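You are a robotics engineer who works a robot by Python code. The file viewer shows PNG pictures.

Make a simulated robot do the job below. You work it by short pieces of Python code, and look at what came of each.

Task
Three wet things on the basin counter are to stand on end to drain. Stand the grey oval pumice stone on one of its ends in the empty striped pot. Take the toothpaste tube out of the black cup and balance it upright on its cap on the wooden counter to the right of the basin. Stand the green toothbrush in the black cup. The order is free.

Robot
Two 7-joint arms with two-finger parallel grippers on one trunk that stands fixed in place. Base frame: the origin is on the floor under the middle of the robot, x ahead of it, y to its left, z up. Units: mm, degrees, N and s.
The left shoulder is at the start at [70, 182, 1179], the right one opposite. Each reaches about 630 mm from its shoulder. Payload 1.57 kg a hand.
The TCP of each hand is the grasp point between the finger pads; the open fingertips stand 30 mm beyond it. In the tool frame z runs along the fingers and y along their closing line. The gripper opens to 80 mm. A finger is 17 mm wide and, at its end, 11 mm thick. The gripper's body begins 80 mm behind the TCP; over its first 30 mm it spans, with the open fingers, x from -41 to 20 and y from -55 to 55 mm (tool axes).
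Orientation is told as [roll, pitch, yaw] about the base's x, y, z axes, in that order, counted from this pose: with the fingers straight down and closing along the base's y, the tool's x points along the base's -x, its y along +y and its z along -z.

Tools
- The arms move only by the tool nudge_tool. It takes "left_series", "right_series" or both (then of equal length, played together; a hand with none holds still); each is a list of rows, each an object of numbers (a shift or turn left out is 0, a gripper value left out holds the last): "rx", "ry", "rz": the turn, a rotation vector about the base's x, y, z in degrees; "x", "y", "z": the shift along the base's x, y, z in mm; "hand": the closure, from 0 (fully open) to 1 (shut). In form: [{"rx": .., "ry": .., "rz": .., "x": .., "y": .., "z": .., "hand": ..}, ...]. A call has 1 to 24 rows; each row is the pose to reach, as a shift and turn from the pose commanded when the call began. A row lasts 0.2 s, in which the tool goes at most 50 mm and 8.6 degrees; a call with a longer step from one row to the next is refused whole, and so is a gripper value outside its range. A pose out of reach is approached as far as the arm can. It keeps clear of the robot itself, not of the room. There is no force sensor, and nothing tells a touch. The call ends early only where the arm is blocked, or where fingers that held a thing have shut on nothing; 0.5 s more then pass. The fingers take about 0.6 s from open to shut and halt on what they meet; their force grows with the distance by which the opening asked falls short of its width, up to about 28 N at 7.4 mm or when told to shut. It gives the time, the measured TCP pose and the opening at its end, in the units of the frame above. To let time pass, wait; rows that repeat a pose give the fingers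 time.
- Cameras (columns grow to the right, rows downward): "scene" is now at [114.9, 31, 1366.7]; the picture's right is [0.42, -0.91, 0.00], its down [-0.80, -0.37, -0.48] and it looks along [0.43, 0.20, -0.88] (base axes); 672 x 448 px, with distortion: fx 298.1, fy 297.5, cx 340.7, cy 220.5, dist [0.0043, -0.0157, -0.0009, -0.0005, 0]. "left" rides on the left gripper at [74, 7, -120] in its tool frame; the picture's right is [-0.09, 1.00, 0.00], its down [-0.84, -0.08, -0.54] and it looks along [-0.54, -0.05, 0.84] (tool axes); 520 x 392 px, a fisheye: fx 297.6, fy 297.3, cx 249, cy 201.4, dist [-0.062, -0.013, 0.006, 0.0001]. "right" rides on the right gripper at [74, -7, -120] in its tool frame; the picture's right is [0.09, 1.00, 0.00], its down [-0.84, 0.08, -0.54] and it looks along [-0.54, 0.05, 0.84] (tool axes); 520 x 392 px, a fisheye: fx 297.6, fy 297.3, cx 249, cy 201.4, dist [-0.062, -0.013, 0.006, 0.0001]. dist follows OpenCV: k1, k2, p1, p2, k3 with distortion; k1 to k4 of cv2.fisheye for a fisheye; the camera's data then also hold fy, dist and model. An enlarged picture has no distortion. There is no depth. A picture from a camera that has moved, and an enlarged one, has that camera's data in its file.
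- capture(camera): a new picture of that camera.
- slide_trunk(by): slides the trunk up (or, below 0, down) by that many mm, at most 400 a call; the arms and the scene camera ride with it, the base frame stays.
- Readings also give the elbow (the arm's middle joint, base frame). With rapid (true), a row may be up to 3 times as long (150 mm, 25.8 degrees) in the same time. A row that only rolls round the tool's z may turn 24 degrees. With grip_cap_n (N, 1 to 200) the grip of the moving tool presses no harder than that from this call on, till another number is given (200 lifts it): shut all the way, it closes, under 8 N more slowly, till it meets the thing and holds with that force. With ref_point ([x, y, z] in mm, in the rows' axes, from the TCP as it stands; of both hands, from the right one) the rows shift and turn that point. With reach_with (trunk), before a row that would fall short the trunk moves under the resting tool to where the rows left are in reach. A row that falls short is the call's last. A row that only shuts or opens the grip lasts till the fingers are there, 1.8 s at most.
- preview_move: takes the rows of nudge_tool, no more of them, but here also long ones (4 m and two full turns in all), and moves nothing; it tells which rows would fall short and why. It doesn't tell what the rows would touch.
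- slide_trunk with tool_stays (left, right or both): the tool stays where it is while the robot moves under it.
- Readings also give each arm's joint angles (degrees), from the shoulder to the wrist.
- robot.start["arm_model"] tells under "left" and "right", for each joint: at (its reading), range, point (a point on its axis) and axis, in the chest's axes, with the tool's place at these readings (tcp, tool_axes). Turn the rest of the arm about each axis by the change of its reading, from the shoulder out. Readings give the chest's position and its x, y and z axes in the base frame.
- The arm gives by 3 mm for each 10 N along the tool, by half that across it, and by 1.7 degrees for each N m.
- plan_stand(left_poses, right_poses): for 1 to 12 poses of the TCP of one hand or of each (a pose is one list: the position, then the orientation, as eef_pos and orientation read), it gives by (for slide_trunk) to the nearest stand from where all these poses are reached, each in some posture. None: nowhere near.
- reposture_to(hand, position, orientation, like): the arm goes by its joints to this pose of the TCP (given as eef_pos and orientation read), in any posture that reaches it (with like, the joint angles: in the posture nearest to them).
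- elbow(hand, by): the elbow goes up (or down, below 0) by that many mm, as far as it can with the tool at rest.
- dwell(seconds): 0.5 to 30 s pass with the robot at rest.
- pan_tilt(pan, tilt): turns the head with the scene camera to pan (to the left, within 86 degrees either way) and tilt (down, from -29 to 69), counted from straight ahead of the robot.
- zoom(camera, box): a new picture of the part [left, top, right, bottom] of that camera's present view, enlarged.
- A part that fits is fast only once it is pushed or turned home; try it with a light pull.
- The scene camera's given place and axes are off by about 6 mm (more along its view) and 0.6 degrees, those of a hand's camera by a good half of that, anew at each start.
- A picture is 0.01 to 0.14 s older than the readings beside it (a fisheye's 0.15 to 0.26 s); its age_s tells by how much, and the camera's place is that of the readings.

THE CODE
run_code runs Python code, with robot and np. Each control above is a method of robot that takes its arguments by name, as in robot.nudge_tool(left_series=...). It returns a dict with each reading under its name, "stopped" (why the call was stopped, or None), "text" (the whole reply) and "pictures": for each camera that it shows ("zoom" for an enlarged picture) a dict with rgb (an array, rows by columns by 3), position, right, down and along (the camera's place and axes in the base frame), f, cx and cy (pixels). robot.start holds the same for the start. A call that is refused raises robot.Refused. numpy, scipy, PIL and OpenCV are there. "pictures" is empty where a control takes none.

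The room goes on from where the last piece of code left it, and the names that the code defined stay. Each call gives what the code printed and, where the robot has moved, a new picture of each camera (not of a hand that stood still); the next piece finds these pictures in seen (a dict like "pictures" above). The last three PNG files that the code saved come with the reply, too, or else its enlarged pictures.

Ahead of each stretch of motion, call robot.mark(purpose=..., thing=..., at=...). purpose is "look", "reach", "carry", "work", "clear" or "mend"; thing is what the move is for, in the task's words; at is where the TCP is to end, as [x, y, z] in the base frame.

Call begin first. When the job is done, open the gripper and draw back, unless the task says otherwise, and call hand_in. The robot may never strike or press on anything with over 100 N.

Request:
begin()

```text
The code runs in /workdir/runs/start0.
t: 0.0
left_eef_pos: [310.3, 336.9, 1042.3]
left_orientation: [0.1, 0.1, 0.1]
left_grip_width: 79.9
left_joint angles: [-14.1, 110.2, 18.1, 105.2, 109.6, -87.7, 20.6]
left_elbow: [106.9, 384.3, 1254.1]
right_eef_pos: [325.4, 51.3, 1108.8]
right_orientation: [-0.1, 0.1, 0.2]
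right_grip_width: 79.7
right_joint angles: [109.5, -6.2, -76.9, 70.2, -74.8, 106.2, -99.3]
right_elbow: [270.0, -140.5, 1256.8]
trunk travel left (down, up): [-816.0, 124.0]
chest position: [2.7, 2.7, 1178.2]
chest axes: [[1.0, 0.0004, -0.0023], [-0.0004, 1.0, -0.002], [0.0023, 0.002, 1.0]]
head pan, tilt: [24.5, 61.4]
at 0 s; pictures: scene, right, left
```

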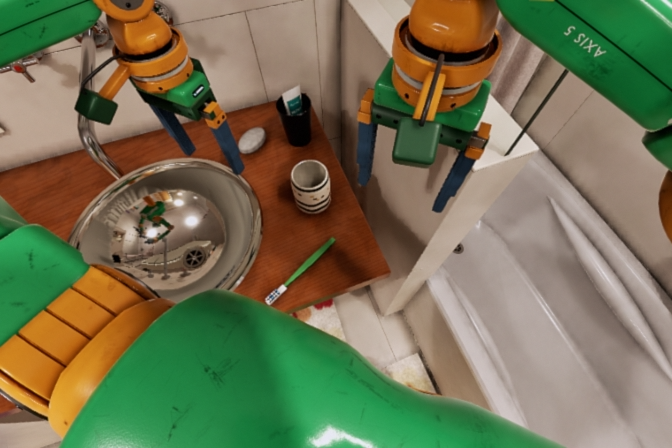

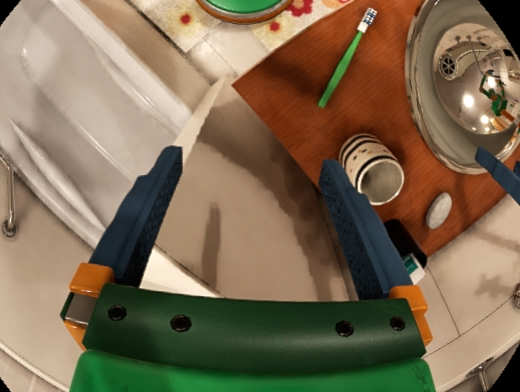

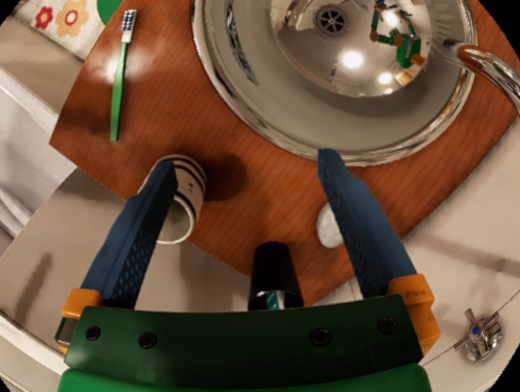

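```python
import json
s=robot.start
print({k:v for k,v in s.items() if k not in('pictures','text')})
for c,p in s['pictures'].items():
    print(c,{k:v for k,v in p.items() if k!='rgb'})
from PIL import Image
z=robot.zoom(camera='scene',box=[220,60,400,320]); zs=z['pictures']['zoom']
print({k:v for k,v in zs.items() if k!='rgb'}, zs['rgb'].shape)
Image.fromarray(zs['rgb']).save('a.png')
```

```text
{'stopped': None, 't': 0.0, 'left_eef_pos': [310.3, 336.9, 1042.3], 'left_orientation': [0.1, 0.1, 0.1], 'left_grip_width': 79.9, 'left_joint angles': [-14.1, 110.2, 18.1, 105.2, 109.6, -87.7, 20.6], 'left_elbow': [106.9, 384.3, 1254.1], 'right_eef_pos': [325.4, 51.3, 1108.8], 'right_orientation': [-0.1, 0.1, 0.2], 'right_grip_width': 79.7, 'right_joint angles': [109.5, -6.2, -76.9, 70.2, -74.8, 106.2, -99.3], 'right_elbow': [270.0, -140.5, 1256.8], 'trunk travel left (down, up)': [-816.0, 124.0], 'chest position': [2.7, 2.7, 1178.2], 'chest axes': [[1.0, 0.0004, -0.0023], [-0.0004, 1.0, -0.002], [0.0023, 0.002, 1.0]], 'head pan, tilt': [24.5, 61.4], 'arm_model': {'left': {'at': [-14.05, 110.19, 18.09, 105.2, 109.56, -87.74, 20.59], 'range': [[-66.0, 170.0], [-23.0, 147.0], [-147.0, 147.0], [2.0, 144.0], [-164.0, 164.0], [-115.0, 115.0], [-172.0, 172.0]], 'point': [[67.3, 127.4, 0.2], [67.3, 179.6, 0.3], [72.7, 241.1, 22.4], [107.7, 382.0, 75.1], [175.7, 379.1, 80.4], [304.0, 331.3, 75.4], [304.3, 331.4, 20.4]], 'axis': [[0.0, -1.0, -0.002], [0.9706, 0.0005, -0.2406], [-0.083, -0.9379, -0.3369], [0.0868, 0.33, -0.94], [-0.9363, 0.3494, 0.0362], [-0.3498, -0.9368, -0.005], [-0.0048, -0.0035, 1.0]], 'slides': [False, False, False, False, False, False, False], 'tcp': [305.1, 332.0, -134.6], 'tool_axes': [[-1.0, -0.0021, -0.0048], [-0.0021, 1.0, 0.0035], [0.0048, 0.0035, -1.0]]},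 'right': {'at': [109.51, -6.16, -76.91, 70.2, -74.85, 106.22, -99.26], 'range': [[-66.0, 170.0], [-23.0, 147.0], [-147.0, 147.0], [2.0, 144.0], [-164.0, 164.0], [-115.0, 115.0], [-172.0, 172.0]], 'point': [[67.3, -132.2, -0.3], [67.3, -184.4, -0.4], [128.7, -177.5, 21.5], [267.9, -139.5, 76.7], [298.8, -83.5, 100.6], [319.8, 46.3, 139.3], [320.0, 46.5, 84.3]], 'axis': [[0.0, -1.0, -0.002], [0.3362, 0.0019, -0.9418], [0.9364, 0.1066, 0.3344], [-0.3046, -0.227, 0.925], [0.153, 0.9469, 0.2827], [-0.9871, 0.1603, -0.003], [0.0036, 0.003, -1.0]], 'slides': [False, False, False, False, False, False, False], 'tcp': [320.5, 46.9, -70.7], 'tool_axes': [[-1.0, -0.0006, -0.0036], [-0.0006, 1.0, 0.003], [0.0036, 0.003, -1.0]]}}}
scene {'position': array([ 114.9,   31. , 1366.7]), 'right': array([ 4.155e-01, -9.096e-01,  9.000e-04]), 'down': array([-0.7996, -0.3658, -0.4762]), 'along': array([ 0.4335,  0.1972, -0.8793]), 'f': 298.1, 'cx': 340.7, 'cy': 220.5, 'fy': 297.5, 'dist': array([ 0.0043, -0.0157, -0.0009, -0.0005,  0.    ]), 'model': 'radial', 'age_s': 0.028}
right {'position': array([ 252.5,   45.1, 1228.4]), 'right': array([-9.450e-02,  9.956e-01, -6.000e-04]), 'down': array([0.8373, 0.0798, 0.5409]), 'along': array([ 0.5385,  0.0507, -0.8411]), 'f': 297.6, 'cx': 249.0, 'cy': 201.4, 'fy': 297.3, 'dist': array([-0.062 , -0.013 ,  0.006 ,  0.0001]), 'model': 'fisheye', 'age_s': 0.197}
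left {'position': array([ 236.9,  343.6, 1162.4]), 'right': array([9.120e-02, 9.959e-01, 2.000e-04]), 'down': array([ 0.8367, -0.0767,  0.5423]), 'along': array([ 0.5401, -0.0494, -0.8401]), 'f': 297.6, 'cx': 249.0, 'cy': 201.4, 'fy': 297.3, 'dist': array([-0.062 , -0.013 ,  0.006 ,  0.0001]), 'model': 'fisheye', 'age_s': 0.237}
{'position': array([ 114.9,   31. , 1366.7]), 'right': array([ 4.155e-01, -9.096e-01,  9.000e-04]), 'down': array([-0.7996, -0.3658, -0.4762]), 'along': array([ 0.4335,  0.1972, -0.8793]), 'f': 512.7, 'cx': 388.6, 'cy': 276.2, 'age_s': 0.028} (448, 672, 3)
at 0 s; pictures: a.png
```

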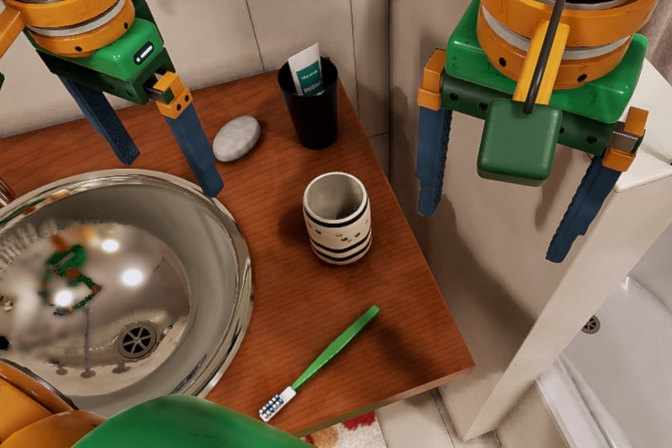

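```python
Z={}
def zm(name,cam,box):
    p=robot.zoom(camera=cam,box=box)['pictures']['zoom']; Z[name]=p
    Image.fromarray(p['rgb']).save(name+'.png'); print(name,p['rgb'].shape,{k:v for k,v in p.items() if k!='rgb'}); return p
zm('s_cup','scene',[235,80,340,160])
zm('s_pot','scene',[270,150,360,220])
zm('s_br','scene',[250,228,355,313]);
```

```text
s_cup (448, 672, 3) {'position': array([ 114.9,   31. , 1366.7]), 'right': array([ 4.155e-01, -9.096e-01,  9.000e-04]), 'down': array([-0.7996, -0.3658, -0.4762]), 'along': array([ 0.4335,  0.1972, -0.8793]), 'f': 1669.1, 'cx': 633.5, 'cy': 786.9, 'age_s': 0.028}
s_pot (448, 672, 3) {'position': array([ 114.9,   31. , 1366.7]), 'right': array([ 4.155e-01, -9.096e-01,  9.000e-04]), 'down': array([-0.7996, -0.3658, -0.4762]), 'along': array([ 0.4335,  0.1972, -0.8793]), 'f': 1905.2, 'cx': 500.0, 'cy': 450.7, 'age_s': 0.028}
s_br (448, 672, 3) {'position': array([ 114.9,   31. , 1366.7]), 'right': array([ 4.155e-01, -9.096e-01,  9.000e-04]), 'down': array([-0.7996, -0.3658, -0.4762]), 'along': array([ 0.4335,  0.1972, -0.8793]), 'f': 1566.9, 'cx': 536.4, 'cy': -39.6, 'age_s': 0.028}
at 0 s; pictures: s_cup.png, s_pot.png, s_br.png
```

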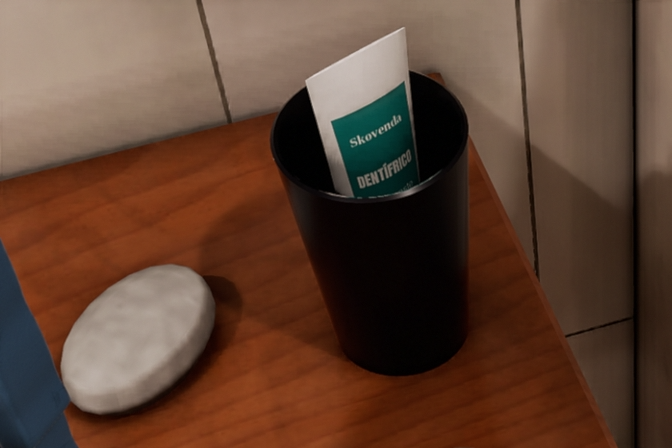

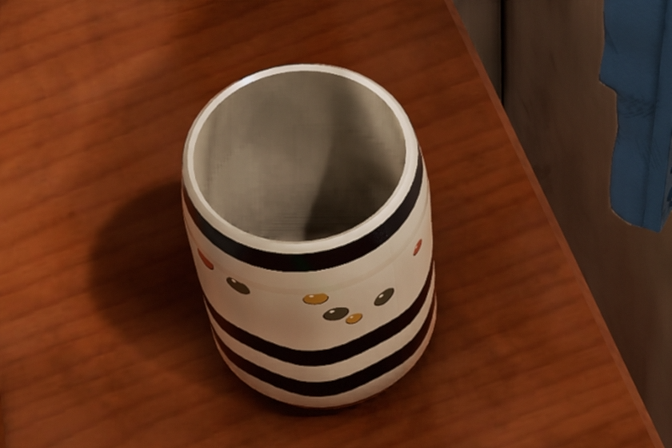

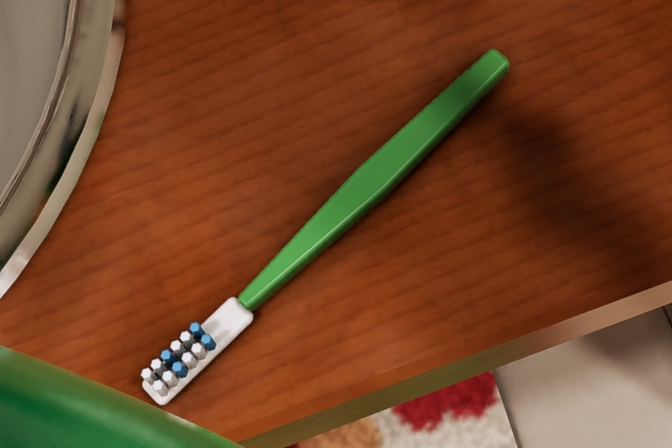

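```python
zm('r_cup','right',[370,180,480,300])
zm('r_pot','right',[325,120,425,215])
zm('r_br','right',[290,0,410,120]);
```

```text
r_cup (520, 520, 3) {'position': array([ 252.5,   45.1, 1228.4]), 'right': array([-9.450e-02,  9.956e-01, -6.000e-04]), 'down': array([0.8373, 0.0798, 0.5409]), 'along': array([ 0.5385,  0.0507, -0.8411]), 'f': 737.7, 'cx': -322.4, 'cy': 116.0, 'age_s': 0.197}
r_pot (520, 520, 3) {'position': array([ 252.5,   45.1, 1228.4]), 'right': array([-9.450e-02,  9.956e-01, -6.000e-04]), 'down': array([0.8373, 0.0798, 0.5409]), 'along': array([ 0.5385,  0.0507, -0.8411]), 'f': 1132.4, 'cx': -297.4, 'cy': 418.7, 'age_s': 0.197}
r_br (520, 520, 3) {'position': array([ 252.5,   45.1, 1228.4]), 'right': array([-9.450e-02,  9.956e-01, -6.000e-04]), 'down': array([0.8373, 0.0798, 0.5409]), 'along': array([ 0.5385,  0.0507, -0.8411]), 'f': 700.2, 'cx': -77.6, 'cy': 718.9, 'age_s': 0.197}
at 0 s; pictures: r_cup.png, r_pot.png, r_br.png
```

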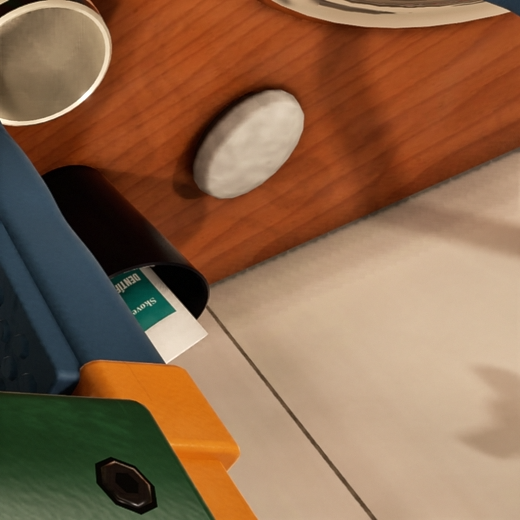

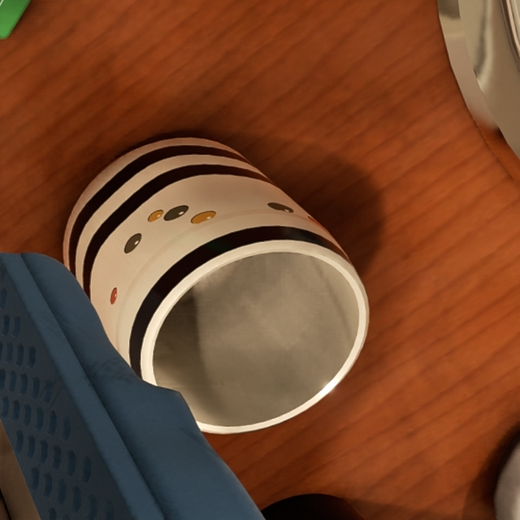

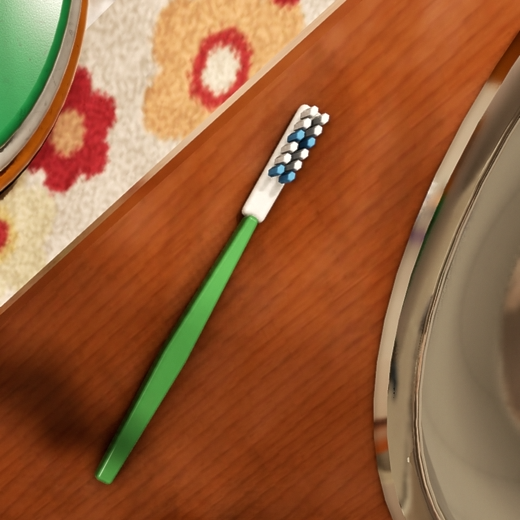

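```python
zm('l_cup','left',[230,190,370,320])
zm('l_pot','left',[120,145,240,255])
zm('l_br','left',[50,0,200,150]);
```

```text
l_cup (520, 520, 3) {'position': array([ 236.9,  343.6, 1162.4]), 'right': array([9.120e-02, 9.959e-01, 2.000e-04]), 'down': array([ 0.8367, -0.0767,  0.5423]), 'along': array([ 0.5401, -0.0494, -0.8401]), 'f': 964.9, 'cx': 65.9, 'cy': 56.9, 'age_s': 0.237}
l_pot (520, 520, 3) {'position': array([ 236.9,  343.6, 1162.4]), 'right': array([9.120e-02, 9.959e-01, 2.000e-04]), 'down': array([ 0.8367, -0.0767,  0.5423]), 'along': array([ 0.5401, -0.0494, -0.8401]), 'f': 1163.1, 'cx': 555.1, 'cy': 266.0, 'age_s': 0.237}
l_br (520, 520, 3) {'position': array([ 236.9,  343.6, 1162.4]), 'right': array([9.120e-02, 9.959e-01, 2.000e-04]), 'down': array([ 0.8367, -0.0767,  0.5423]), 'along': array([ 0.5401, -0.0494, -0.8401]), 'f': 520.7, 'cx': 605.7, 'cy': 611.8, 'age_s': 0.237}
at 0 s; pictures: l_cup.png, l_pot.png, l_br.png
```

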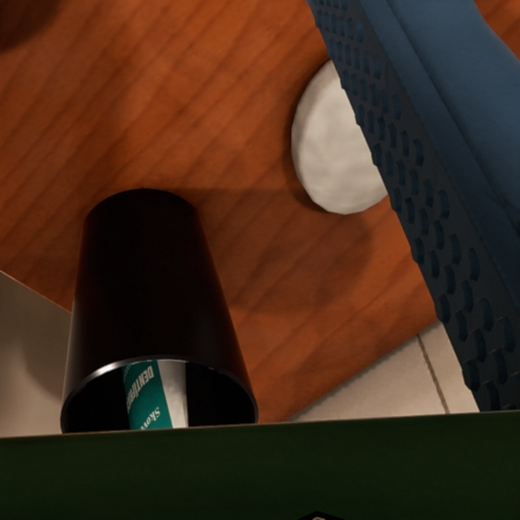

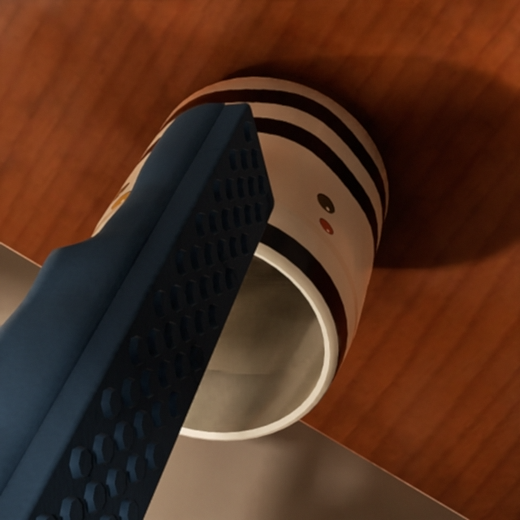

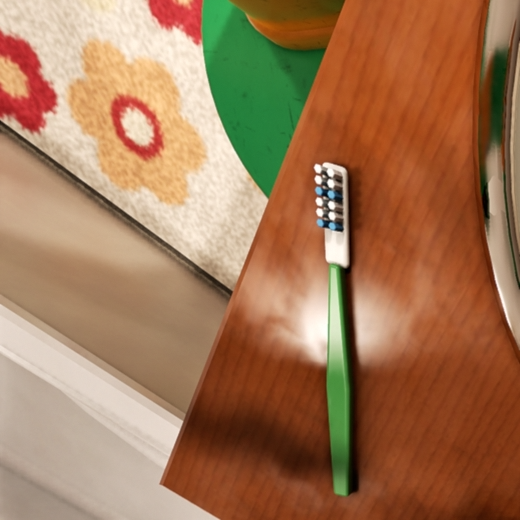

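```python
import cv2
from scipy.spatial.transform import Rotation as Rot
from scipy.optimize import least_squares
np.set_printoptions(precision=1,suppress=True,linewidth=150)
def ray(p,u,v):
    fy=p.get('fy',p['f']); m=p.get('model')
    K=np.array([[p['f'],0,p['cx']],[0,fy,p['cy']],[0,0,1.]])
    pt=np.array([[[u,v]]],float)
    if m=='fisheye': x,y=cv2.fisheye.undistortPoints(pt,K,np.array(p['dist'],float))[0,0]
    elif m=='radial': x,y=cv2.undistortPoints(pt,K,np.array(p['dist'],float))[0,0]
    else: x,y=(u-p['cx'])/p['f'],(v-p['cy'])/fy
    d=x*np.array(p['right'])+y*np.array(p['down'])+np.array(p['along'])
    return np.array(p['position'],float),d/np.linalg.norm(d)
def proj(p,X):
    X=np.atleast_2d(np.array(X,float)); d=X-np.array(p['position'])
    c=np.stack([d@np.array(p['right']),d@np.array(p['down']),d@np.array(p['along'])],1)
    fy=p.get('fy',p['f']); m=p.get('model')
    K=np.array([[p['f'],0,p['cx']],[0,fy,p['cy']],[0,0,1.]])
    if m=='fisheye': return cv2.fisheye.projectPoints(c[None],np.zeros(3),np.zeros(3),K,np.array(p['dist'],float))[0][0]
    if m=='radial': return cv2.projectPoints(c,np.zeros(3),np.zeros(3),K,np.array(p['dist'],float))[0][:,0]
    return np.stack([p['cx']+p['f']*c[:,0]/c[:,2],p['cy']+fy*c[:,1]/c[:,2]],1)
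def tri(*obs):
    A=np.zeros((3,3));b=np.zeros(3);rs=[]
    for p,u,v in obs:
        o,d=ray(p,u,v);M=np.eye(3)-np.outer(d,d);A+=M;b+=M@o;rs.append((o,M))
    X=np.linalg.solve(A,b)
    return X,[round(float(np.linalg.norm(M@(X-o))),1) for o,M in rs]
def onz(p,u,v,z):
    o,d=ray(p,u,v);return o+d*(z-o[2])/d[2]
S0=robot.start['pictures']
print('br tail',tri((Z['s_br'],499,57),(Z['r_br'],104,480),(Z['l_br'],341,494)))
print('br neck',tri((Z['s_br'],246,300),(Z['r_br'],252,217),(Z['l_br'],335,265)))
print('br head',tri((Z['s_br'],150,397),(Z['r_br'],310,106),(Z['l_br'],335,164)))
print('corner',tri((S0['scene'],390.5,272),(S0['right'],232,85),(Z['l_br'],160,484)))
print('tube top L',tri((Z['s_cup'],306,80),(Z['r_cup'],208,334)))
print('stone',tri((Z['s_cup'],138,335),(Z['r_cup'],250,145)))
print('pot rim',tri((Z['s_pot'],301,157),(Z['r_pot'],253,336)))
```

```text
br tail (array([342.7, 153. , 820.8]), [4.6, 3.9, 2.1])
br neck (array([217.7, 195.3, 818.1]), [4.1, 3.9, 0.8])
br head (array([175.1, 209.4, 813. ]), [3.5, 3.5, 1.1])
corner (array([328.4,  24.1, 809. ]), [4.1, 4.0, 1.7])
tube top L (array([519.8, 340.9, 972. ]), [1.9, 1.9])
stone (array([476.2, 418.3, 855.7]), [2.4, 2.4])
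pot rim (array([397.2, 223. , 927.9]), [2.8, 2.8])
at 0 s; pictures: none, as the robot has not moved
```

```python
zm('s_part','scene',[340,0,600,330])
zm('r_part','right',[120,40,330,300])
zm('l_part','left',[0,110,200,380]);
```

```text
s_part (448, 672, 3) {'position': array([ 114.9,   31. , 1366.7]), 'right': array([ 0.4, -0.9,  0. ]), 'down': array([-0.8, -0.4, -0.5]), 'along': array([ 0.4,  0.2, -0.9]), 'f': 396.3, 'cx': 177.7, 'cy': 300.1, 'age_s': 0.028}
r_part (520, 520, 3) {'position': array([ 252.5,   45.1, 1228.4]), 'right': array([-0.1,  1. , -0. ]), 'down': array([0.8, 0.1, 0.5]), 'along': array([ 0.5,  0.1, -0.8]), 'f': 489.0, 'cx': 314.7, 'cy': 334.7, 'age_s': 0.197}
l_part (520, 520, 3) {'position': array([ 236.9,  343.6, 1162.4]), 'right': array([0.1, 1. , 0. ]), 'down': array([ 0.8, -0.1,  0.5]), 'along': array([ 0.5, -0. , -0.8]), 'f': 197.9, 'cx': 424.3, 'cy': 95.3, 'age_s': 0.237}
at 0 s; pictures: s_part.png, r_part.png, l_part.png
```

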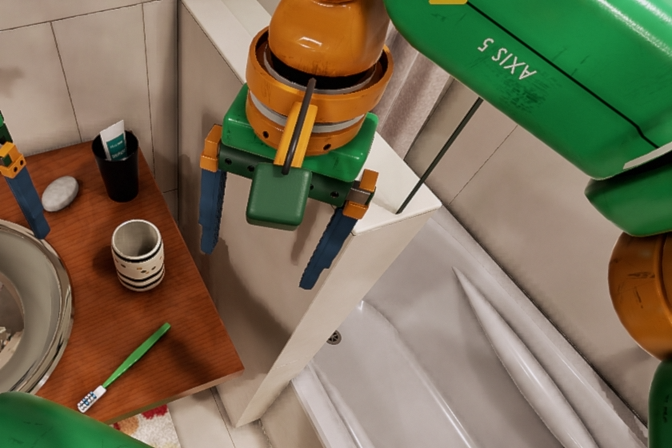

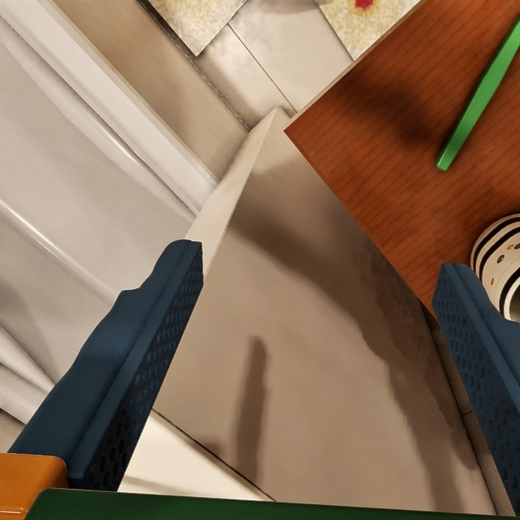

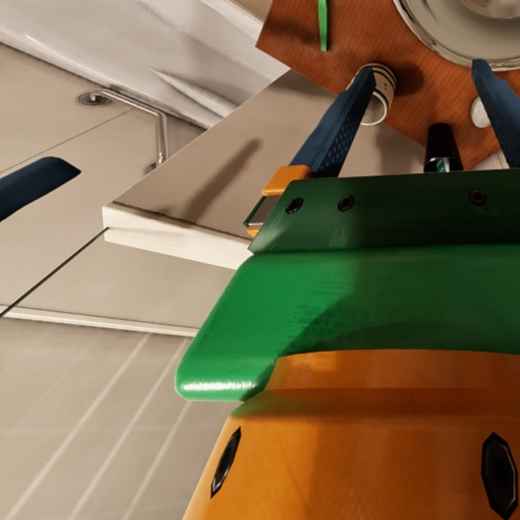

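```python
zm('s_drain','scene',[170,235,220,280]); zm('r_drain','right',[425,45,475,90]); zm('l_drain','left',[305,0,355,45])
print('part corner near',tri((Z['s_part'],356,233),(Z['l_part'],103,207)))
print('part corner far',tri((Z['s_part'],441,206),(Z['l_part'],105,241)))
print('glass foot',tri((Z['s_part'],399,212),(Z['l_part'],108,229)))
```

```text
s_drain (448, 672, 3) {'position': array([ 114.9,   31. , 1366.7]), 'right': array([ 0.4, -0.9,  0. ]), 'down': array([-0.8, -0.4, -0.5]), 'along': array([ 0.4,  0.2, -0.9]), 'f': 2958.6, 'cx': 1781.8, 'cy': -145.1, 'age_s': 0.028}
r_drain (520, 520, 3) {'position': array([ 252.5,   45.1, 1228.4]), 'right': array([-0.1,  1. , -0. ]), 'down': array([0.8, 0.1, 0.5]), 'along': array([ 0.5,  0.1, -0.8]), 'f': 1029.9, 'cx': -772.3, 'cy': 951.9, 'age_s': 0.197}
l_drain (520, 520, 3) {'position': array([ 236.9,  343.6, 1162.4]), 'right': array([0.1, 1. , 0. ]), 'down': array([ 0.8, -0.1,  0.5]), 'along': array([ 0.5, -0. , -0.8]), 'f': 1695.1, 'cx': -329.7, 'cy': 1544.7, 'age_s': 0.237}
part corner near (array([ 423.5,  -29.5, 1044.3]), [2.5, 2.5])
part corner far (array([ 497.8, -103.8, 1045. ]), [3.3, 3.3])
glass foot (array([ 466.3,  -63.9, 1047.1]), [1.9, 1.9])
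at 0 s; pictures: s_drain.png, r_drain.png, l_drain.png
```

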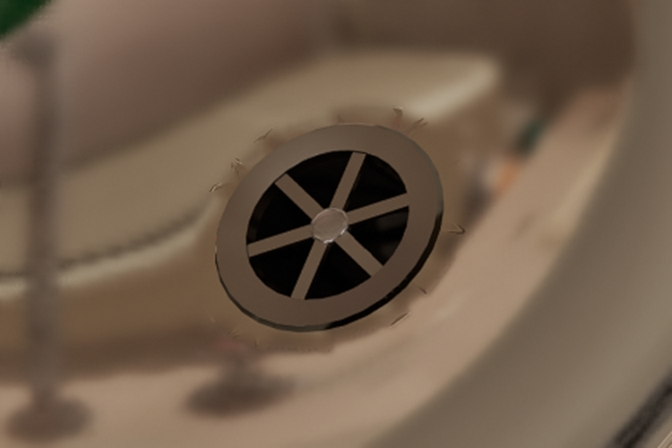

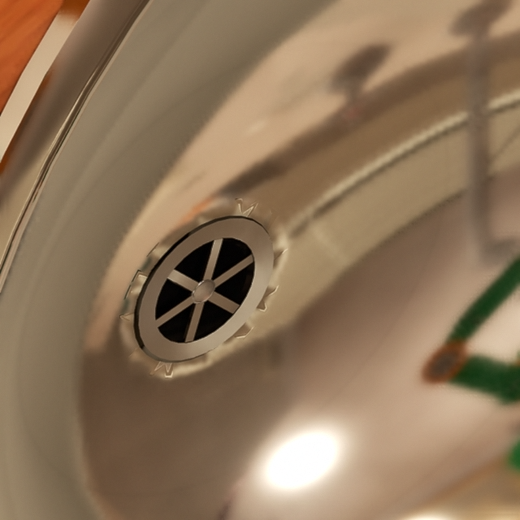

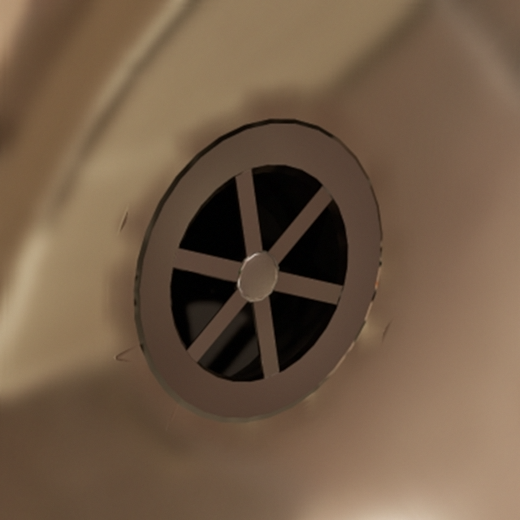

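```python
OBS={
'tail':[('s_br',499,56),('r_br',104,481),('l_br',341,494)],
't1':[('s_br',195,327),('r_br',285,177),('l_br',332,226)],
't2':[('s_br',206,340),('r_br',274,171),('l_br',320,223)],
't3':[('s_br',147,373),('r_br',325,117),('l_br',330,173)],
't4':[('s_br',158,385),('r_br',314,111),('l_br',318,168)],
'neck':[('s_br',245,301),('r_br',252,217),('l_br',335,265)],
'corner':[('s_part',244,368),('r_part',284.5,131),('l_br',160,484)],
'd1':[('s_pot',238,285),('r_pot',280,208),('l_pot',326,203)],
'd2':[('s_pot',316,299),('r_pot',203,218)],
'd3':[('s_pot',336,314),('r_pot',176,213)],
'd4':[('s_pot',354,319),('r_pot',155,216)],
'd5':[('s_pot',384,297),('r_pot',133,243)],
'd6':[('s_pot',418,247),('r_pot',114,296)],
'd7':[('s_pot',206,260),('l_pot',326,227)],
'tubeL':[('s_cup',306,80),('r_cup',208,334)],
'drain':[('s_drain',329,225),('r_drain',204,291),('l_drain',258,276)],
'pc1':[('s_part',356,233),('l_part',103,207)],
'pc2':[('s_part',441,206),('l_part',105,241)],
}
def corr(p,x):
    # x: shift in camera axes (mm), rotvec in camera axes (deg)
    A=np.stack([p['right'],p['down'],p['along']],1).astype(float)
    q=dict(p); q['position']=np.array(p['position'])+A@x[:3]
    B=A@Rot.from_rotvec(np.radians(x[3:])).as_matrix()
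    q['right'],q['down'],q['along']=B.T
    return q
names=list(OBS)
X0=np.array([tri(*[(Z[n],u,v) for n,u,v in OBS[k]])[0] for k in names])
def res(x):
    cs={'s':x[:6],'r':x[6:12],'l':x[12:18]};P=x[18:].reshape(-1,3);r=[]
    for k,X in zip(names,P):
        for n,u,v in OBS[k]:
            r+=list((proj(corr(Z[n],cs[n[0]]),X)[0]-[u,v])/1.0)
    r+=list(x[:6]/[3.5,3.5,6,.35,.35,.35])+list(x[6:12]/[2,2,3,.22,.22,.22])+list(x[12:18]/[2,2,3,.22,.22,.22])
    return np.array(r)
sol=least_squares(res,np.r_[np.zeros(18),X0.ravel()])
np.set_printoptions(precision=2)
print(sol.x[:18].reshape(3,6), np.sqrt(np.mean(sol.fun[:-18]**2)))
for k,X in zip(names,sol.x[18:].reshape(-1,3)):print(k,X)
CS={'s':sol.x[:6],'r':sol.x[6:12],'l':sol.x[12:18]}
def C(n): return corr(Z[n],CS[n[0]])
```

```text
[[-12.23   6.14   1.82   1.96   0.13   0.58]
 [ -0.14  11.33  -5.03   0.8    0.41   0.84]
 [ -4.05  -7.74   7.17  -0.18  -0.18  -0.68]] 2.2073282893608783
tail [341.11 160.87 839.5 ]
t1 [204.7  209.85 847.43]
t2 [202.79 204.48 846.51]
t3 [184.67 217.05 849.65]
t4 [182.78 211.91 848.89]
neck [220.03 201.8  840.95]
corner [327.14  34.02 821.63]
d1 [388.32 259.94 872.48]
d2 [385.77 227.12 887.91]
d3 [387.96 222.   879.62]
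d4 [391.75 218.06 873.96]
d5 [400.86 211.88 877.35]
d6 [418.64 208.35 883.13]
d7 [385.94 264.04 889.06]
tubeL [560.53 379.98 950.64]
drain [216.09 452.99 738.48]
pc1 [ 420.66  -18.98 1044.68]
pc2 [ 495.72  -94.7  1045.32]
at 0 s; pictures: none, as the robot has not moved
```

```python
OBS['d1']=OBS['d1'][:2]; OBS.pop('d7')
def BA():
    global names,CS,sol,PTS
    names=list(OBS)
    X0=np.array([tri(*[(Z[n],u,v) for n,u,v in OBS[k]])[0] for k in names])
    sol=least_squares(res,np.r_[np.zeros(18),X0.ravel()])
    print(sol.x[:18].reshape(3,6), np.sqrt(np.mean(sol.fun[:-18]**2)))
    CS={'s':sol.x[:6],'r':sol.x[6:12],'l':sol.x[12:18]}
    PTS=dict(zip(names,sol.x[18:].reshape(-1,3)))
    for k,X in PTS.items():print(k,X,[np.round(proj(C(n),X)[0]-[u,v],1).tolist() for n,u,v in OBS[k]])
BA()
```

```text
[[-0.6  -2.78 -2.29  0.28 -0.27  0.11]
 [-0.19 -0.38 -0.86 -0.14 -0.31  0.08]
 [-0.23 -0.42  1.45  0.19  0.21 -0.13]] 0.7065307589445907
tail [344.33 154.96 820.92] [[0.1, -0.3], [-0.1, -0.6], [0.1, 0.1]]
t1 [202.77 205.29 826.6 ] [[1.8, 0.7], [2.2, -0.4], [0.5, 0.7]]
t2 [200.79 199.61 825.97] [[2.3, -0.0], [2.0, -1.1], [1.0, 0.3]]
t3 [181.72 212.72 828.52] [[-1.1, -0.7], [-1.5, 0.6], [-0.3, -1.2]]
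t4 [179.78 207.27 828.07] [[-1.1, -0.6], [-1.3, -0.5], [-0.2, 0.1]]
neck [218.79 196.99 819.87] [[-1.6, 1.1], [-0.5, 1.5], [-1.0, 0.7]]
corner [330.19  25.66 808.54] [[-0.3, 0.6], [0.0, 0.3], [-0.1, 0.1]]
d1 [374.85 240.23 887.02] [[0.1, 0.3], [0.2, 0.3]]
d2 [380.05 216.34 887.54] [[-0.2, -0.4], [-0.3, -0.4]]
d3 [382.77 211.74 878.16] [[-0.1, -0.1], [-0.1, -0.1]]
d4 [386.85 208.11 871.82] [[-0.0, -0.1], [-0.1, -0.1]]
d5 [395.1  201.46 876.9 ] [[0.0, 0.1], [0.1, 0.1]]
d6 [411.33 197.24 884.99] [[0.1, 0.2], [0.1, 0.2]]
tubeL [549.66 367.83 948.12] [[-0.1, 0.3], [-0.1, 0.5]]
drain [213.82 482.87 672.59] [[-0.1, -0.3], [-0.4, 0.0], [-0.0, -0.2]]
pc1 [ 426.18  -27.05 1043.49] [[0.0, -0.0], [-0.0, -0.0]]
pc2 [ 500.96 -102.   1043.7 ] [[0.1, -0.6], [-0.2, -0.7]]
at 0 s; pictures: none, as the robot has not moved
```

```python
def fitcircle(obs,x0,zfix=None):
    def r(x):
        z=x[2] if zfix is None else zfix
        out=[np.linalg.norm(onz(p,u,v,z)[:2]-x[:2])-x[3] for p,pts in obs for u,v in pts]
        return np.array(out+([] if zfix is None else [x[2]-zfix]))
    s=least_squares(r,x0);return s.x,np.round(s.fun,1)
print('pot outer rim',fitcircle([(C('s_pot'),[(302,64),(186,160),(419,155),(302,253),(218,95),(385,92),(215,222),(390,217)]),
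 (C('r_pot'),[(280,240),(368,318),(225,434),(141,365),(185,278),(331,389),(345,259)]),
 (C('l_pot'),[(338,350),(230,441),(305,277),(305,416)])],[400,220,920,35]))
print('pot inner rim',fitcircle([(C('s_pot'),[(302,71),(195,160),(406,155),(302,241)]),
 (C('r_pot'),[(280,252),(359,318),(225,426),(153,365)]),
 (C('l_pot'),[(325,350),(230,432)])],[400,220,920,35]))
print('cup rim',fitcircle([(C('s_cup'),[(271,140),(468,125),(360,203),(290,179),(440,175),(445,86),(290,98)]),
 (C('r_cup'),[(209,295),(150,261),(190,267),(115,274)]),
 (C('l_cup'),[(160,354),(61,420),(258,415),(90,372),(230,374)])],[530,340,920,40]))
for z in (810,):
  print('cup base',fitcircle([(C('s_cup'),[(345,354),(395,376),(440,364),(465,335)]),(C('l_cup'),[(145,188),(100,202),(185,200)]),(C('r_cup'),[(75,165),(50,170)])],[530,340,810,30]))
  print('back edge',onz(C('s_cup'),0,180,z),onz(C('s_cup'),270,115,z),onz(C('s_cup'),440,73,z),onz(C('r_cup'),520,149,z),onz(C('r_cup'),212,284,z),onz(C('l_cup'),440,321,z),onz(C('l_cup'),290,421,z))
  print('right edge',onz(C('s_cup'),615,448,z),onz(C('s_pot'),672,440,z),onz(C('l_cup'),0,271,z),onz(C('l_pot'),480,520,z))
  print('front edge',onz(C('s_br'),672,283,z),onz(C('s_br'),245,440,z),onz(C('r_br'),0,312,z),onz(C('r_br'),345,0,z))
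for z in (815,820,825):
  print(z,'stone',[onz(C('s_cup'),u,v,z)[:2] for u,v in [(195,273),(80,408),(100,296),(180,378)]],[onz(C('r_cup'),u,v,z)[:2] for u,v in [(203,192),(295,95),(225,113),(275,173)]],[onz(C('l_cup'),u,v,z)[:2] for u,v in [(345,214),(291,140)]])
```

```text
pot outer rim (array([411.49, 234.82, 910.64,  35.22]), array([ 0. , -0.3, -0.1,  0.4,  0.3, -1.1, -0.6,  0.1,  0.3, -0.2, -0.1, -0.2,  0.1, -0.5,  0.4,  0.2,  0.9, -0.3,  0.7]))
pot inner rim (array([411.38, 235.1 , 911.44,  31.79]), array([-0. , -0. , -0.2,  0.1,  0. , -0.2, -0.3,  0. ,  0.1,  0.5]))
cup rim (array([562.42, 351.63, 919.65,  38.43]), array([ 0.6, -0.3, -0.1,  0.2, -1.8,  0.5,  1.3, -1.7,  2.3, -0.4,  0.9, -0.6, -0.3,  0.4,  0.5, -1.5]))
cup base (array([-1061070.56,  -244713.21,     1128.22,  1089259.64]), array([-3.9, -7.4, -2.7,  5.5,  0.3,  0.5,  1.5,  2.8,  3.3]))
back edge [569.67 575.88 810.  ] [662.38 481.18 810.  ] [724.02 419.32 810.  ] [494.31 650.55 810.  ] [639.55 501.93 810.  ] [642.74 505.5  810.  ] [718.44 430.17 810.  ]
right edge [541.92 238.35 810.  ] [421.61 110.96 810.  ] [586.07 280.15 810.  ] [583.9  282.24 810.  ]
front edge [292.04  60.65 810.  ] [178.12 175.05 810.  ] [268.09  84.85 810.  ] [140.41 214.28 810.  ]
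815 stone [array([551.93, 454.43]), array([462.48, 457.28]), array([521.93, 486.09]), array([495.07, 426.87])] [array([547.71, 446.12]), array([464.5, 467.4]), array([482.14, 428.89]), array([526.7 , 488.07])] [array([558.47, 449.21]), array([511.59, 421.91])]
820 stone [array([548.01, 450.62]), array([459.36, 453.45]), array([518.27, 482.  ]), array([491.66, 423.32])] [array([544.13, 441.27]), array([461.93, 462.3 ]), array([479.35, 424.25]), array([523.38, 482.71])] [array([553.83, 447.68]), array([507.62, 420.77])]
825 stone [array([544.08, 446.82]), array([456.24, 449.62]), array([514.62, 477.91]), array([488.24, 419.76])] [array([540.56, 436.42]), array([459.36, 457.19]), array([476.57, 419.61]), array([520.06, 477.36])] [array([549.19, 446.15]), array([503.66, 419.63])]
at 0 s; pictures: none, as the robot has not moved
```

```python
zm('s_st','scene',[230,118,276,162]); zm('r_st','right',[415,185,463,235]); zm('l_st','left',[305,195,365,255]);
```

```text
s_st (448, 672, 3) {'position': array([ 114.9,   31. , 1366.7]), 'right': array([ 0.42, -0.91,  0.  ]), 'down': array([-0.8 , -0.37, -0.48]), 'along': array([ 0.43,  0.2 , -0.88]), 'f': 3029.9, 'cx': 1226.1, 'cy': 1042.5, 'age_s': 0.028}
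r_st (520, 520, 3) {'position': array([ 252.5,   45.1, 1228.4]), 'right': array([-0.09,  1.  , -0.  ]), 'down': array([0.84, 0.08, 0.54]), 'along': array([ 0.54,  0.05, -0.84]), 'f': 1776.1, 'cx': -1138.7, 'cy': 192.7, 'age_s': 0.197}
l_st (520, 520, 3) {'position': array([ 236.9,  343.6, 1162.4]), 'right': array([0.09, 1.  , 0.  ]), 'down': array([ 0.84, -0.08,  0.54]), 'along': array([ 0.54, -0.05, -0.84]), 'f': 1939.8, 'cx': -333.9, 'cy': 92.9, 'age_s': 0.237}
at 0 s; pictures: s_st.png, r_st.png, l_st.png
```

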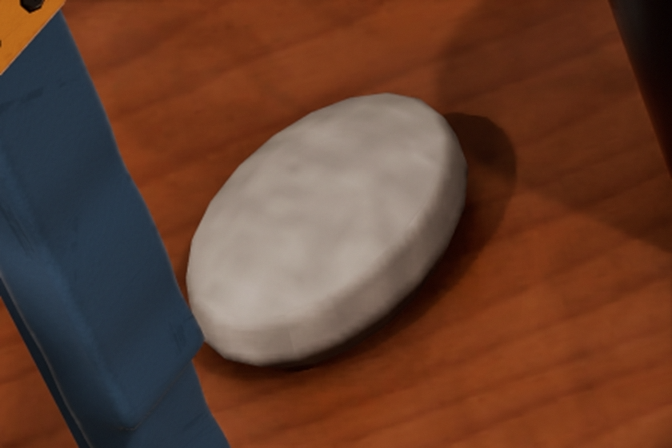

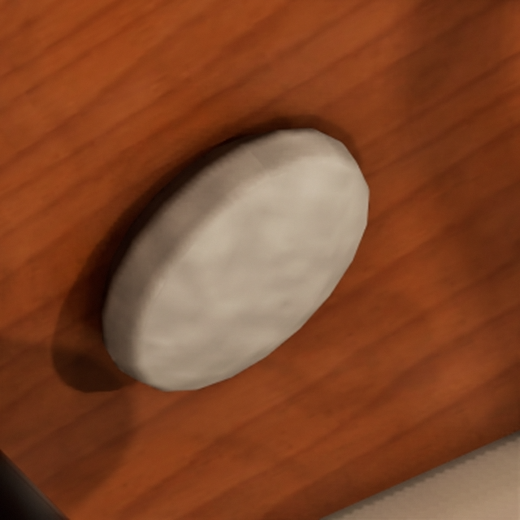

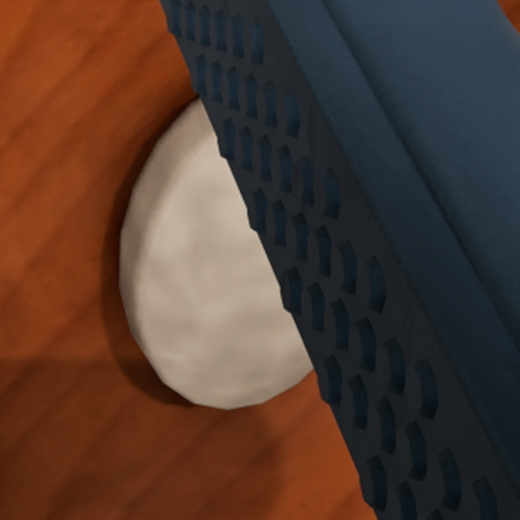

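```python
zm('s_tu','scene',[268,80,322,124]); zm('r_tu','right',[385,240,440,295]); zm('l_tu','left',[240,235,312,315]);
```

```text
s_tu (448, 672, 3) {'position': array([ 114.9,   31. , 1366.7]), 'right': array([ 0.42, -0.91,  0.  ]), 'down': array([-0.8 , -0.37, -0.48]), 'along': array([ 0.43,  0.2 , -0.88]), 'f': 3036.1, 'cx': 800.5, 'cy': 1431.3, 'age_s': 0.028}
r_tu (520, 520, 3) {'position': array([ 252.5,   45.1, 1228.4]), 'right': array([-0.09,  1.  , -0.  ]), 'down': array([0.84, 0.08, 0.54]), 'along': array([ 0.54,  0.05, -0.84]), 'f': 1623.6, 'cx': -817.7, 'cy': -184.5, 'age_s': 0.197}
l_tu (520, 520, 3) {'position': array([ 236.9,  343.6, 1162.4]), 'right': array([0.09, 1.  , 0.  ]), 'down': array([ 0.84, -0.08,  0.54]), 'along': array([ 0.54, -0.05, -0.84]), 'f': 1729.3, 'cx': 89.3, 'cy': -196.9, 'age_s': 0.237}
at 0 s; pictures: s_tu.png, r_tu.png, l_tu.png
```

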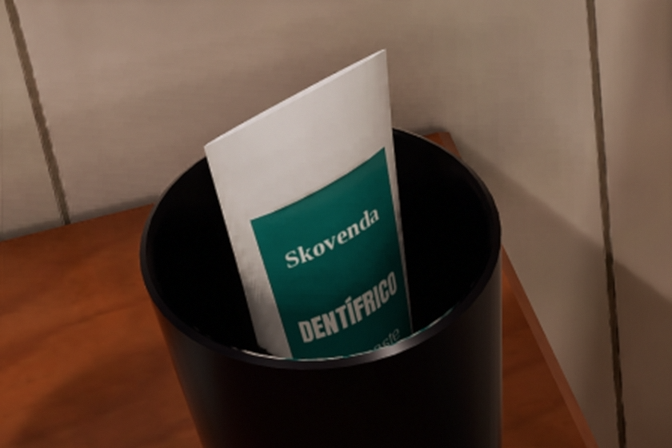

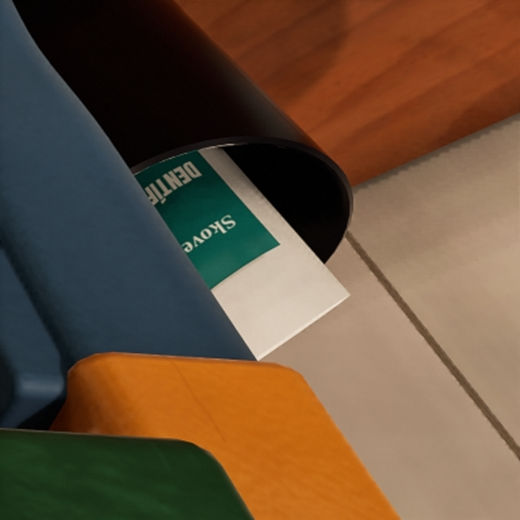

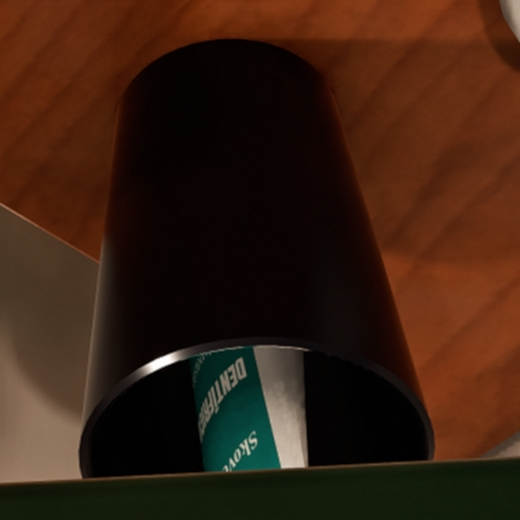

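```python
OBS['S']=[('s_tu',292,260),('r_tu',227,222),('l_tu',252,440)]
OBS['D']=[('s_tu',306,331),('r_tu',192,170),('l_tu',241,369)]
OBS['tubeL']=[('s_tu',205,147),('r_tu',349,295)]
OBS['labL']=[('s_tu',251,220),('r_tu',280,244)]
BA()
print('cup rim',fitcircle([(C('s_tu'),[(140,255),(501,235),(300,369),(180,331),(430,332),(465,168),(160,195),(400,129)]),
 (C('r_tu'),[(353,205),(240,137),(320,153),(150,159),(335,254)]),
 (C('l_tu'),[(255,337),(79,455),(436,445),(130,377),(385,371)])],[530,340,920,40]))
print('pot outer rim',fitcircle([(C('s_pot'),[(302,64),(186,160),(419,155),(302,253),(218,95),(385,92),(215,222),(390,217)]),
 (C('r_pot'),[(280,240),(368,318),(225,434),(141,365),(185,278),(331,389),(345,259)]),
 (C('l_pot'),[(338,350),(230,441),(305,277),(305,416)])],[400,220,920,35]))
for z in(940,945,950,955): print('tube R',z,onz(C('s_tu'),385,50,z), 'L',onz(C('s_tu'),205,147,z))
def stone_mask(p):
    h=cv2.cvtColor(p['rgb'],cv2.COLOR_RGB2HSV); r=p['rgb'].astype(int)
    m=((h[...,1]<125)&(r[...,0]>r[...,2]+3)&(h[...,2]>45)).astype(np.uint8)
    m=cv2.morphologyEx(m,cv2.MORPH_OPEN,np.ones((5,5),np.uint8))
    n,l,st,ce=cv2.connectedComponentsWithStats(m)
    k=l[m.shape[0]//2,m.shape[1]//2-40]
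    return max(cv2.findContours((l==k).astype(np.uint8),cv2.RETR_EXTERNAL,cv2.CHAIN_APPROX_NONE)[0],key=len)[:,0]
cont={n:stone_mask(Z[n])[::12] for n in('s_st','r_st','l_st')}
c=cont['l_st'];cont['l_st']=c[c[:,0]<200+(c[:,1]-95)*(113/275)-8]
def stone_pts(x):
    cx,cy,cz,a,b,h,th=x[:7];e=x[7]
    t=np.linspace(0,2*np.pi,72,endpoint=False);ph=np.linspace(-np.pi/2,np.pi/2,21)
    T,P=np.meshgrid(t,ph);rr=np.abs(np.cos(P))**e;zz=np.sign(P)*np.abs(np.sin(P))**e
    L=np.stack([a*rr*np.cos(T),b*rr*np.sin(T),h*zz],-1).reshape(-1,3)
    return L@Rot.from_euler('z',th,degrees=True).as_matrix().T+[cx,cy,cz]
def sil_res(p,P,c):
    q=proj(p,P);from scipy.spatial import ConvexHull
    eq=ConvexHull(q).equations
    return (c@eq[:,:2].T+eq[:,2]).max(1)
f=lambda x:np.concatenate([sil_res(C(n),stone_pts(x),c) for n,c in cont.items()])
so=least_squares(f,[505,452,822,42,27,12,-10,0.5],loss='soft_l1',diff_step=1e-4);print(so.x,np.std(so.fun))
```

```text
[[-0.91 -5.1  -2.1   0.1  -0.23  0.25]
 [-0.55 -0.92 -1.32 -0.26 -0.19  0.12]
 [-0.19 -0.59  1.81  0.19  0.15 -0.22]] 0.6965237826075283
tail [344.22 155.1  822.12] [[-0.3, -0.3], [-0.6, -0.6], [0.1, 0.4]]
t1 [203.05 205.46 828.28] [[1.9, 1.0], [2.4, -0.1], [0.4, 0.7]]
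t2 [201.07 199.8  827.62] [[2.4, 0.3], [2.3, -0.8], [0.9, 0.3]]
t3 [182.08 212.88 830.23] [[-0.9, -0.3], [-1.1, 1.0], [-0.4, -1.3]]
t4 [180.15 207.45 829.75] [[-0.9, -0.3], [-0.9, -0.1], [-0.2, 0.0]]
neck [219.   197.17 821.5 ] [[-1.6, 1.4], [-0.4, 1.7], [-1.1, 0.8]]
corner [330.08  26.21 809.81] [[-0.4, 0.4], [-0.1, 0.2], [-0.0, 0.1]]
d1 [373.51 238.72 891.11] [[0.1, 0.2], [0.1, 0.1]]
d2 [378.65 215.05 891.59] [[-0.3, -0.6], [-0.5, -0.6]]
d3 [381.39 210.55 882.16] [[-0.2, -0.4], [-0.3, -0.4]]
d4 [385.46 206.98 875.8 ] [[-0.2, -0.4], [-0.3, -0.4]]
d5 [393.57 200.33 880.94] [[-0.1, -0.3], [-0.2, -0.3]]
d6 [409.48 195.99 889.28] [[-0.1, -0.2], [-0.2, -0.2]]
tubeL [542.99 361.42 955.07] [[-0.0, 0.0], [-0.0, 0.0]]
drain [214.   480.56 677.32] [[-0.2, -0.6], [-0.7, -0.7], [0.0, -0.1]]
pc1 [ 426.4   -26.81 1043.82] [[-0.0, 0.1], [0.0, 0.1]]
pc2 [ 501.01 -101.79 1043.99] [[0.1, -0.7], [-0.2, -0.8]]
S [551.01 350.89 924.45] [[0.7, -0.0], [0.6, -0.2], [0.2, -0.1]]
D [549.65 349.86 906.99] [[-0.0, 0.0], [0.0, 0.2], [-0.0, -0.1]]
labL [546.32 356.2  936.28] [[-0.3, 0.7], [-0.1, 0.9]]
cup rim (array([562.92, 351.74, 919.95,  38.52]), array([-0.1,  0.5,  0.2,  0.1, -0.8, -0.7,  0.2,  0.2, -0.3,  0.1, -0.3,  0.4,  0.1,  0.3,  0.2,  0.4, -0.1, -0.6]))
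pot outer rim (array([411.33, 234.84, 911.57,  35.14]), array([ 0.1, -0.8,  0.3,  0.1,  0. , -0.7, -1.1,  0.3,  0.4,  0.3,  0. , -0.4, -0.1, -0. ,  0.7,  0.3,  0.2,  0.1,  0.3]))
tube R 940 [601.1 353.4 940. ] L [558.4  373.37 940.  ]
tube R 945 [595.49 349.69 945.  ] L [553.29 369.42 945.  ]
tube R 950 [589.88 345.97 950.  ] L [548.18 365.48 950.  ]
tube R 955 [584.27 342.26 955.  ] L [543.06 361.53 955.  ]
code13:25: RuntimeWarning: divide by zero encountered in power
  T,P=np.meshgrid(t,ph);rr=np.abs(np.cos(P))**e;zz=np.sign(P)*np.abs(np.sin(P))**e
code13:25: RuntimeWarning: invalid value encountered in multiply
  T,P=np.meshgrid(t,ph);rr=np.abs(np.cos(P))**e;zz=np.sign(P)*np.abs(np.sin(P))**e
Traceback (most recent call last):
  File "code13", line 33, in <module>
    so=least_squares(f,[505,452,822,42,27,12,-10,0.5],loss='soft_l1',diff_step=1e-4);print(so.x,np.std(so.fun))
  File "code13", line 32, in <lambda>
    f=lambda x:np.concatenate([sil_res(C(n),stone_pts(x),c) for n,c in cont.items()])
                               ~~~~~~~^^^^^^^^^^^^^^^^^^^^^
  File "code13", line 30, in sil_res
    eq=ConvexHull(q).equations
       ~~~~~~~~~~^^^
ValueError: Points cannot contain NaN
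at 0 s; pictures: none, as the robot has not moved
```

```python
cont={'s_st':np.array([(188,270),(192,238),(213,198),(250,156),(295,123),(345,99),(385,93),(418,99),(444,117),(460,142),(467,170),(464,203),(446,245),(414,289),(372,326),(330,350),(290,363),(258,366),(224,358),(204,338)],float),
'r_st':np.array([(103,322),(107,288),(125,248),(160,203),(205,164),(247,139),(282,129),(315,129),(342,142),(361,167),(370,193),(367,226),(349,265),(316,310),(272,352),(228,379),(193,390),(162,390),(135,379),(111,354)],float),
'l_st':np.array([(196,99),(163,134),(138,180),(122,230),(119,275),(126,322),(140,362),(163,389),(194,405),(228,409),(263,403),(295,386)],float)}
so=least_squares(f,[505,452,822,42,27,12,-10,0.5],loss='soft_l1',bounds=([400,400,790,20,10,5,-60,.15],[600,500,850,60,40,25,60,1]));print(so.x,np.std(so.fun))
ims=[]
for n,c in cont.items():
    im=Z[n]['rgb'].copy()
    q=proj(C(n),stone_pts(so.x));cv2.polylines(im,[cv2.convexHull(q.astype(np.int32))],True,(0,255,0),1)
    ims.append(im[:448,:520] if n!='s_st' else im[:,80:600])
Image.fromarray(np.hstack(ims)).save('a.png')
# cup as a cone
def cone(x):
    t=np.linspace(0,2*np.pi,90);u=np.stack([np.cos(t),np.sin(t),0*t],1)
    return np.vstack([u*x[1]+[562.9,351.7,x[0]],u*38.5+[562.9,351.7,920]])
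cc={'s_cup':np.array([(345,354),(395,376),(440,364),(465,335),(310,260)],float),'l_tu':np.array([(228,39),(170,51),(290,55),(120,95),(335,95),(103,240),(382,250)],float),'r_cup':np.array([(75,165),(100,173),(150,222)],float)}
s2=least_squares(lambda x:np.concatenate([sil_res(C(n),cone(x),c) for n,c in cc.items()]),[810,28]);print(s2.x,s2.fun)
```

```text
[498.51 444.73 829.11  41.91  25.58  14.06  -5.01   0.69] 1.3644111036477764
[816.32  30.23] [-0.33  0.89 -0.51 -2.49 -1.06  0.66  0.91 -1.78  0.42  2.31 -2.26  2.91 -0.01 -1.61 -0.55]
at 0 s; pictures: a.png
```

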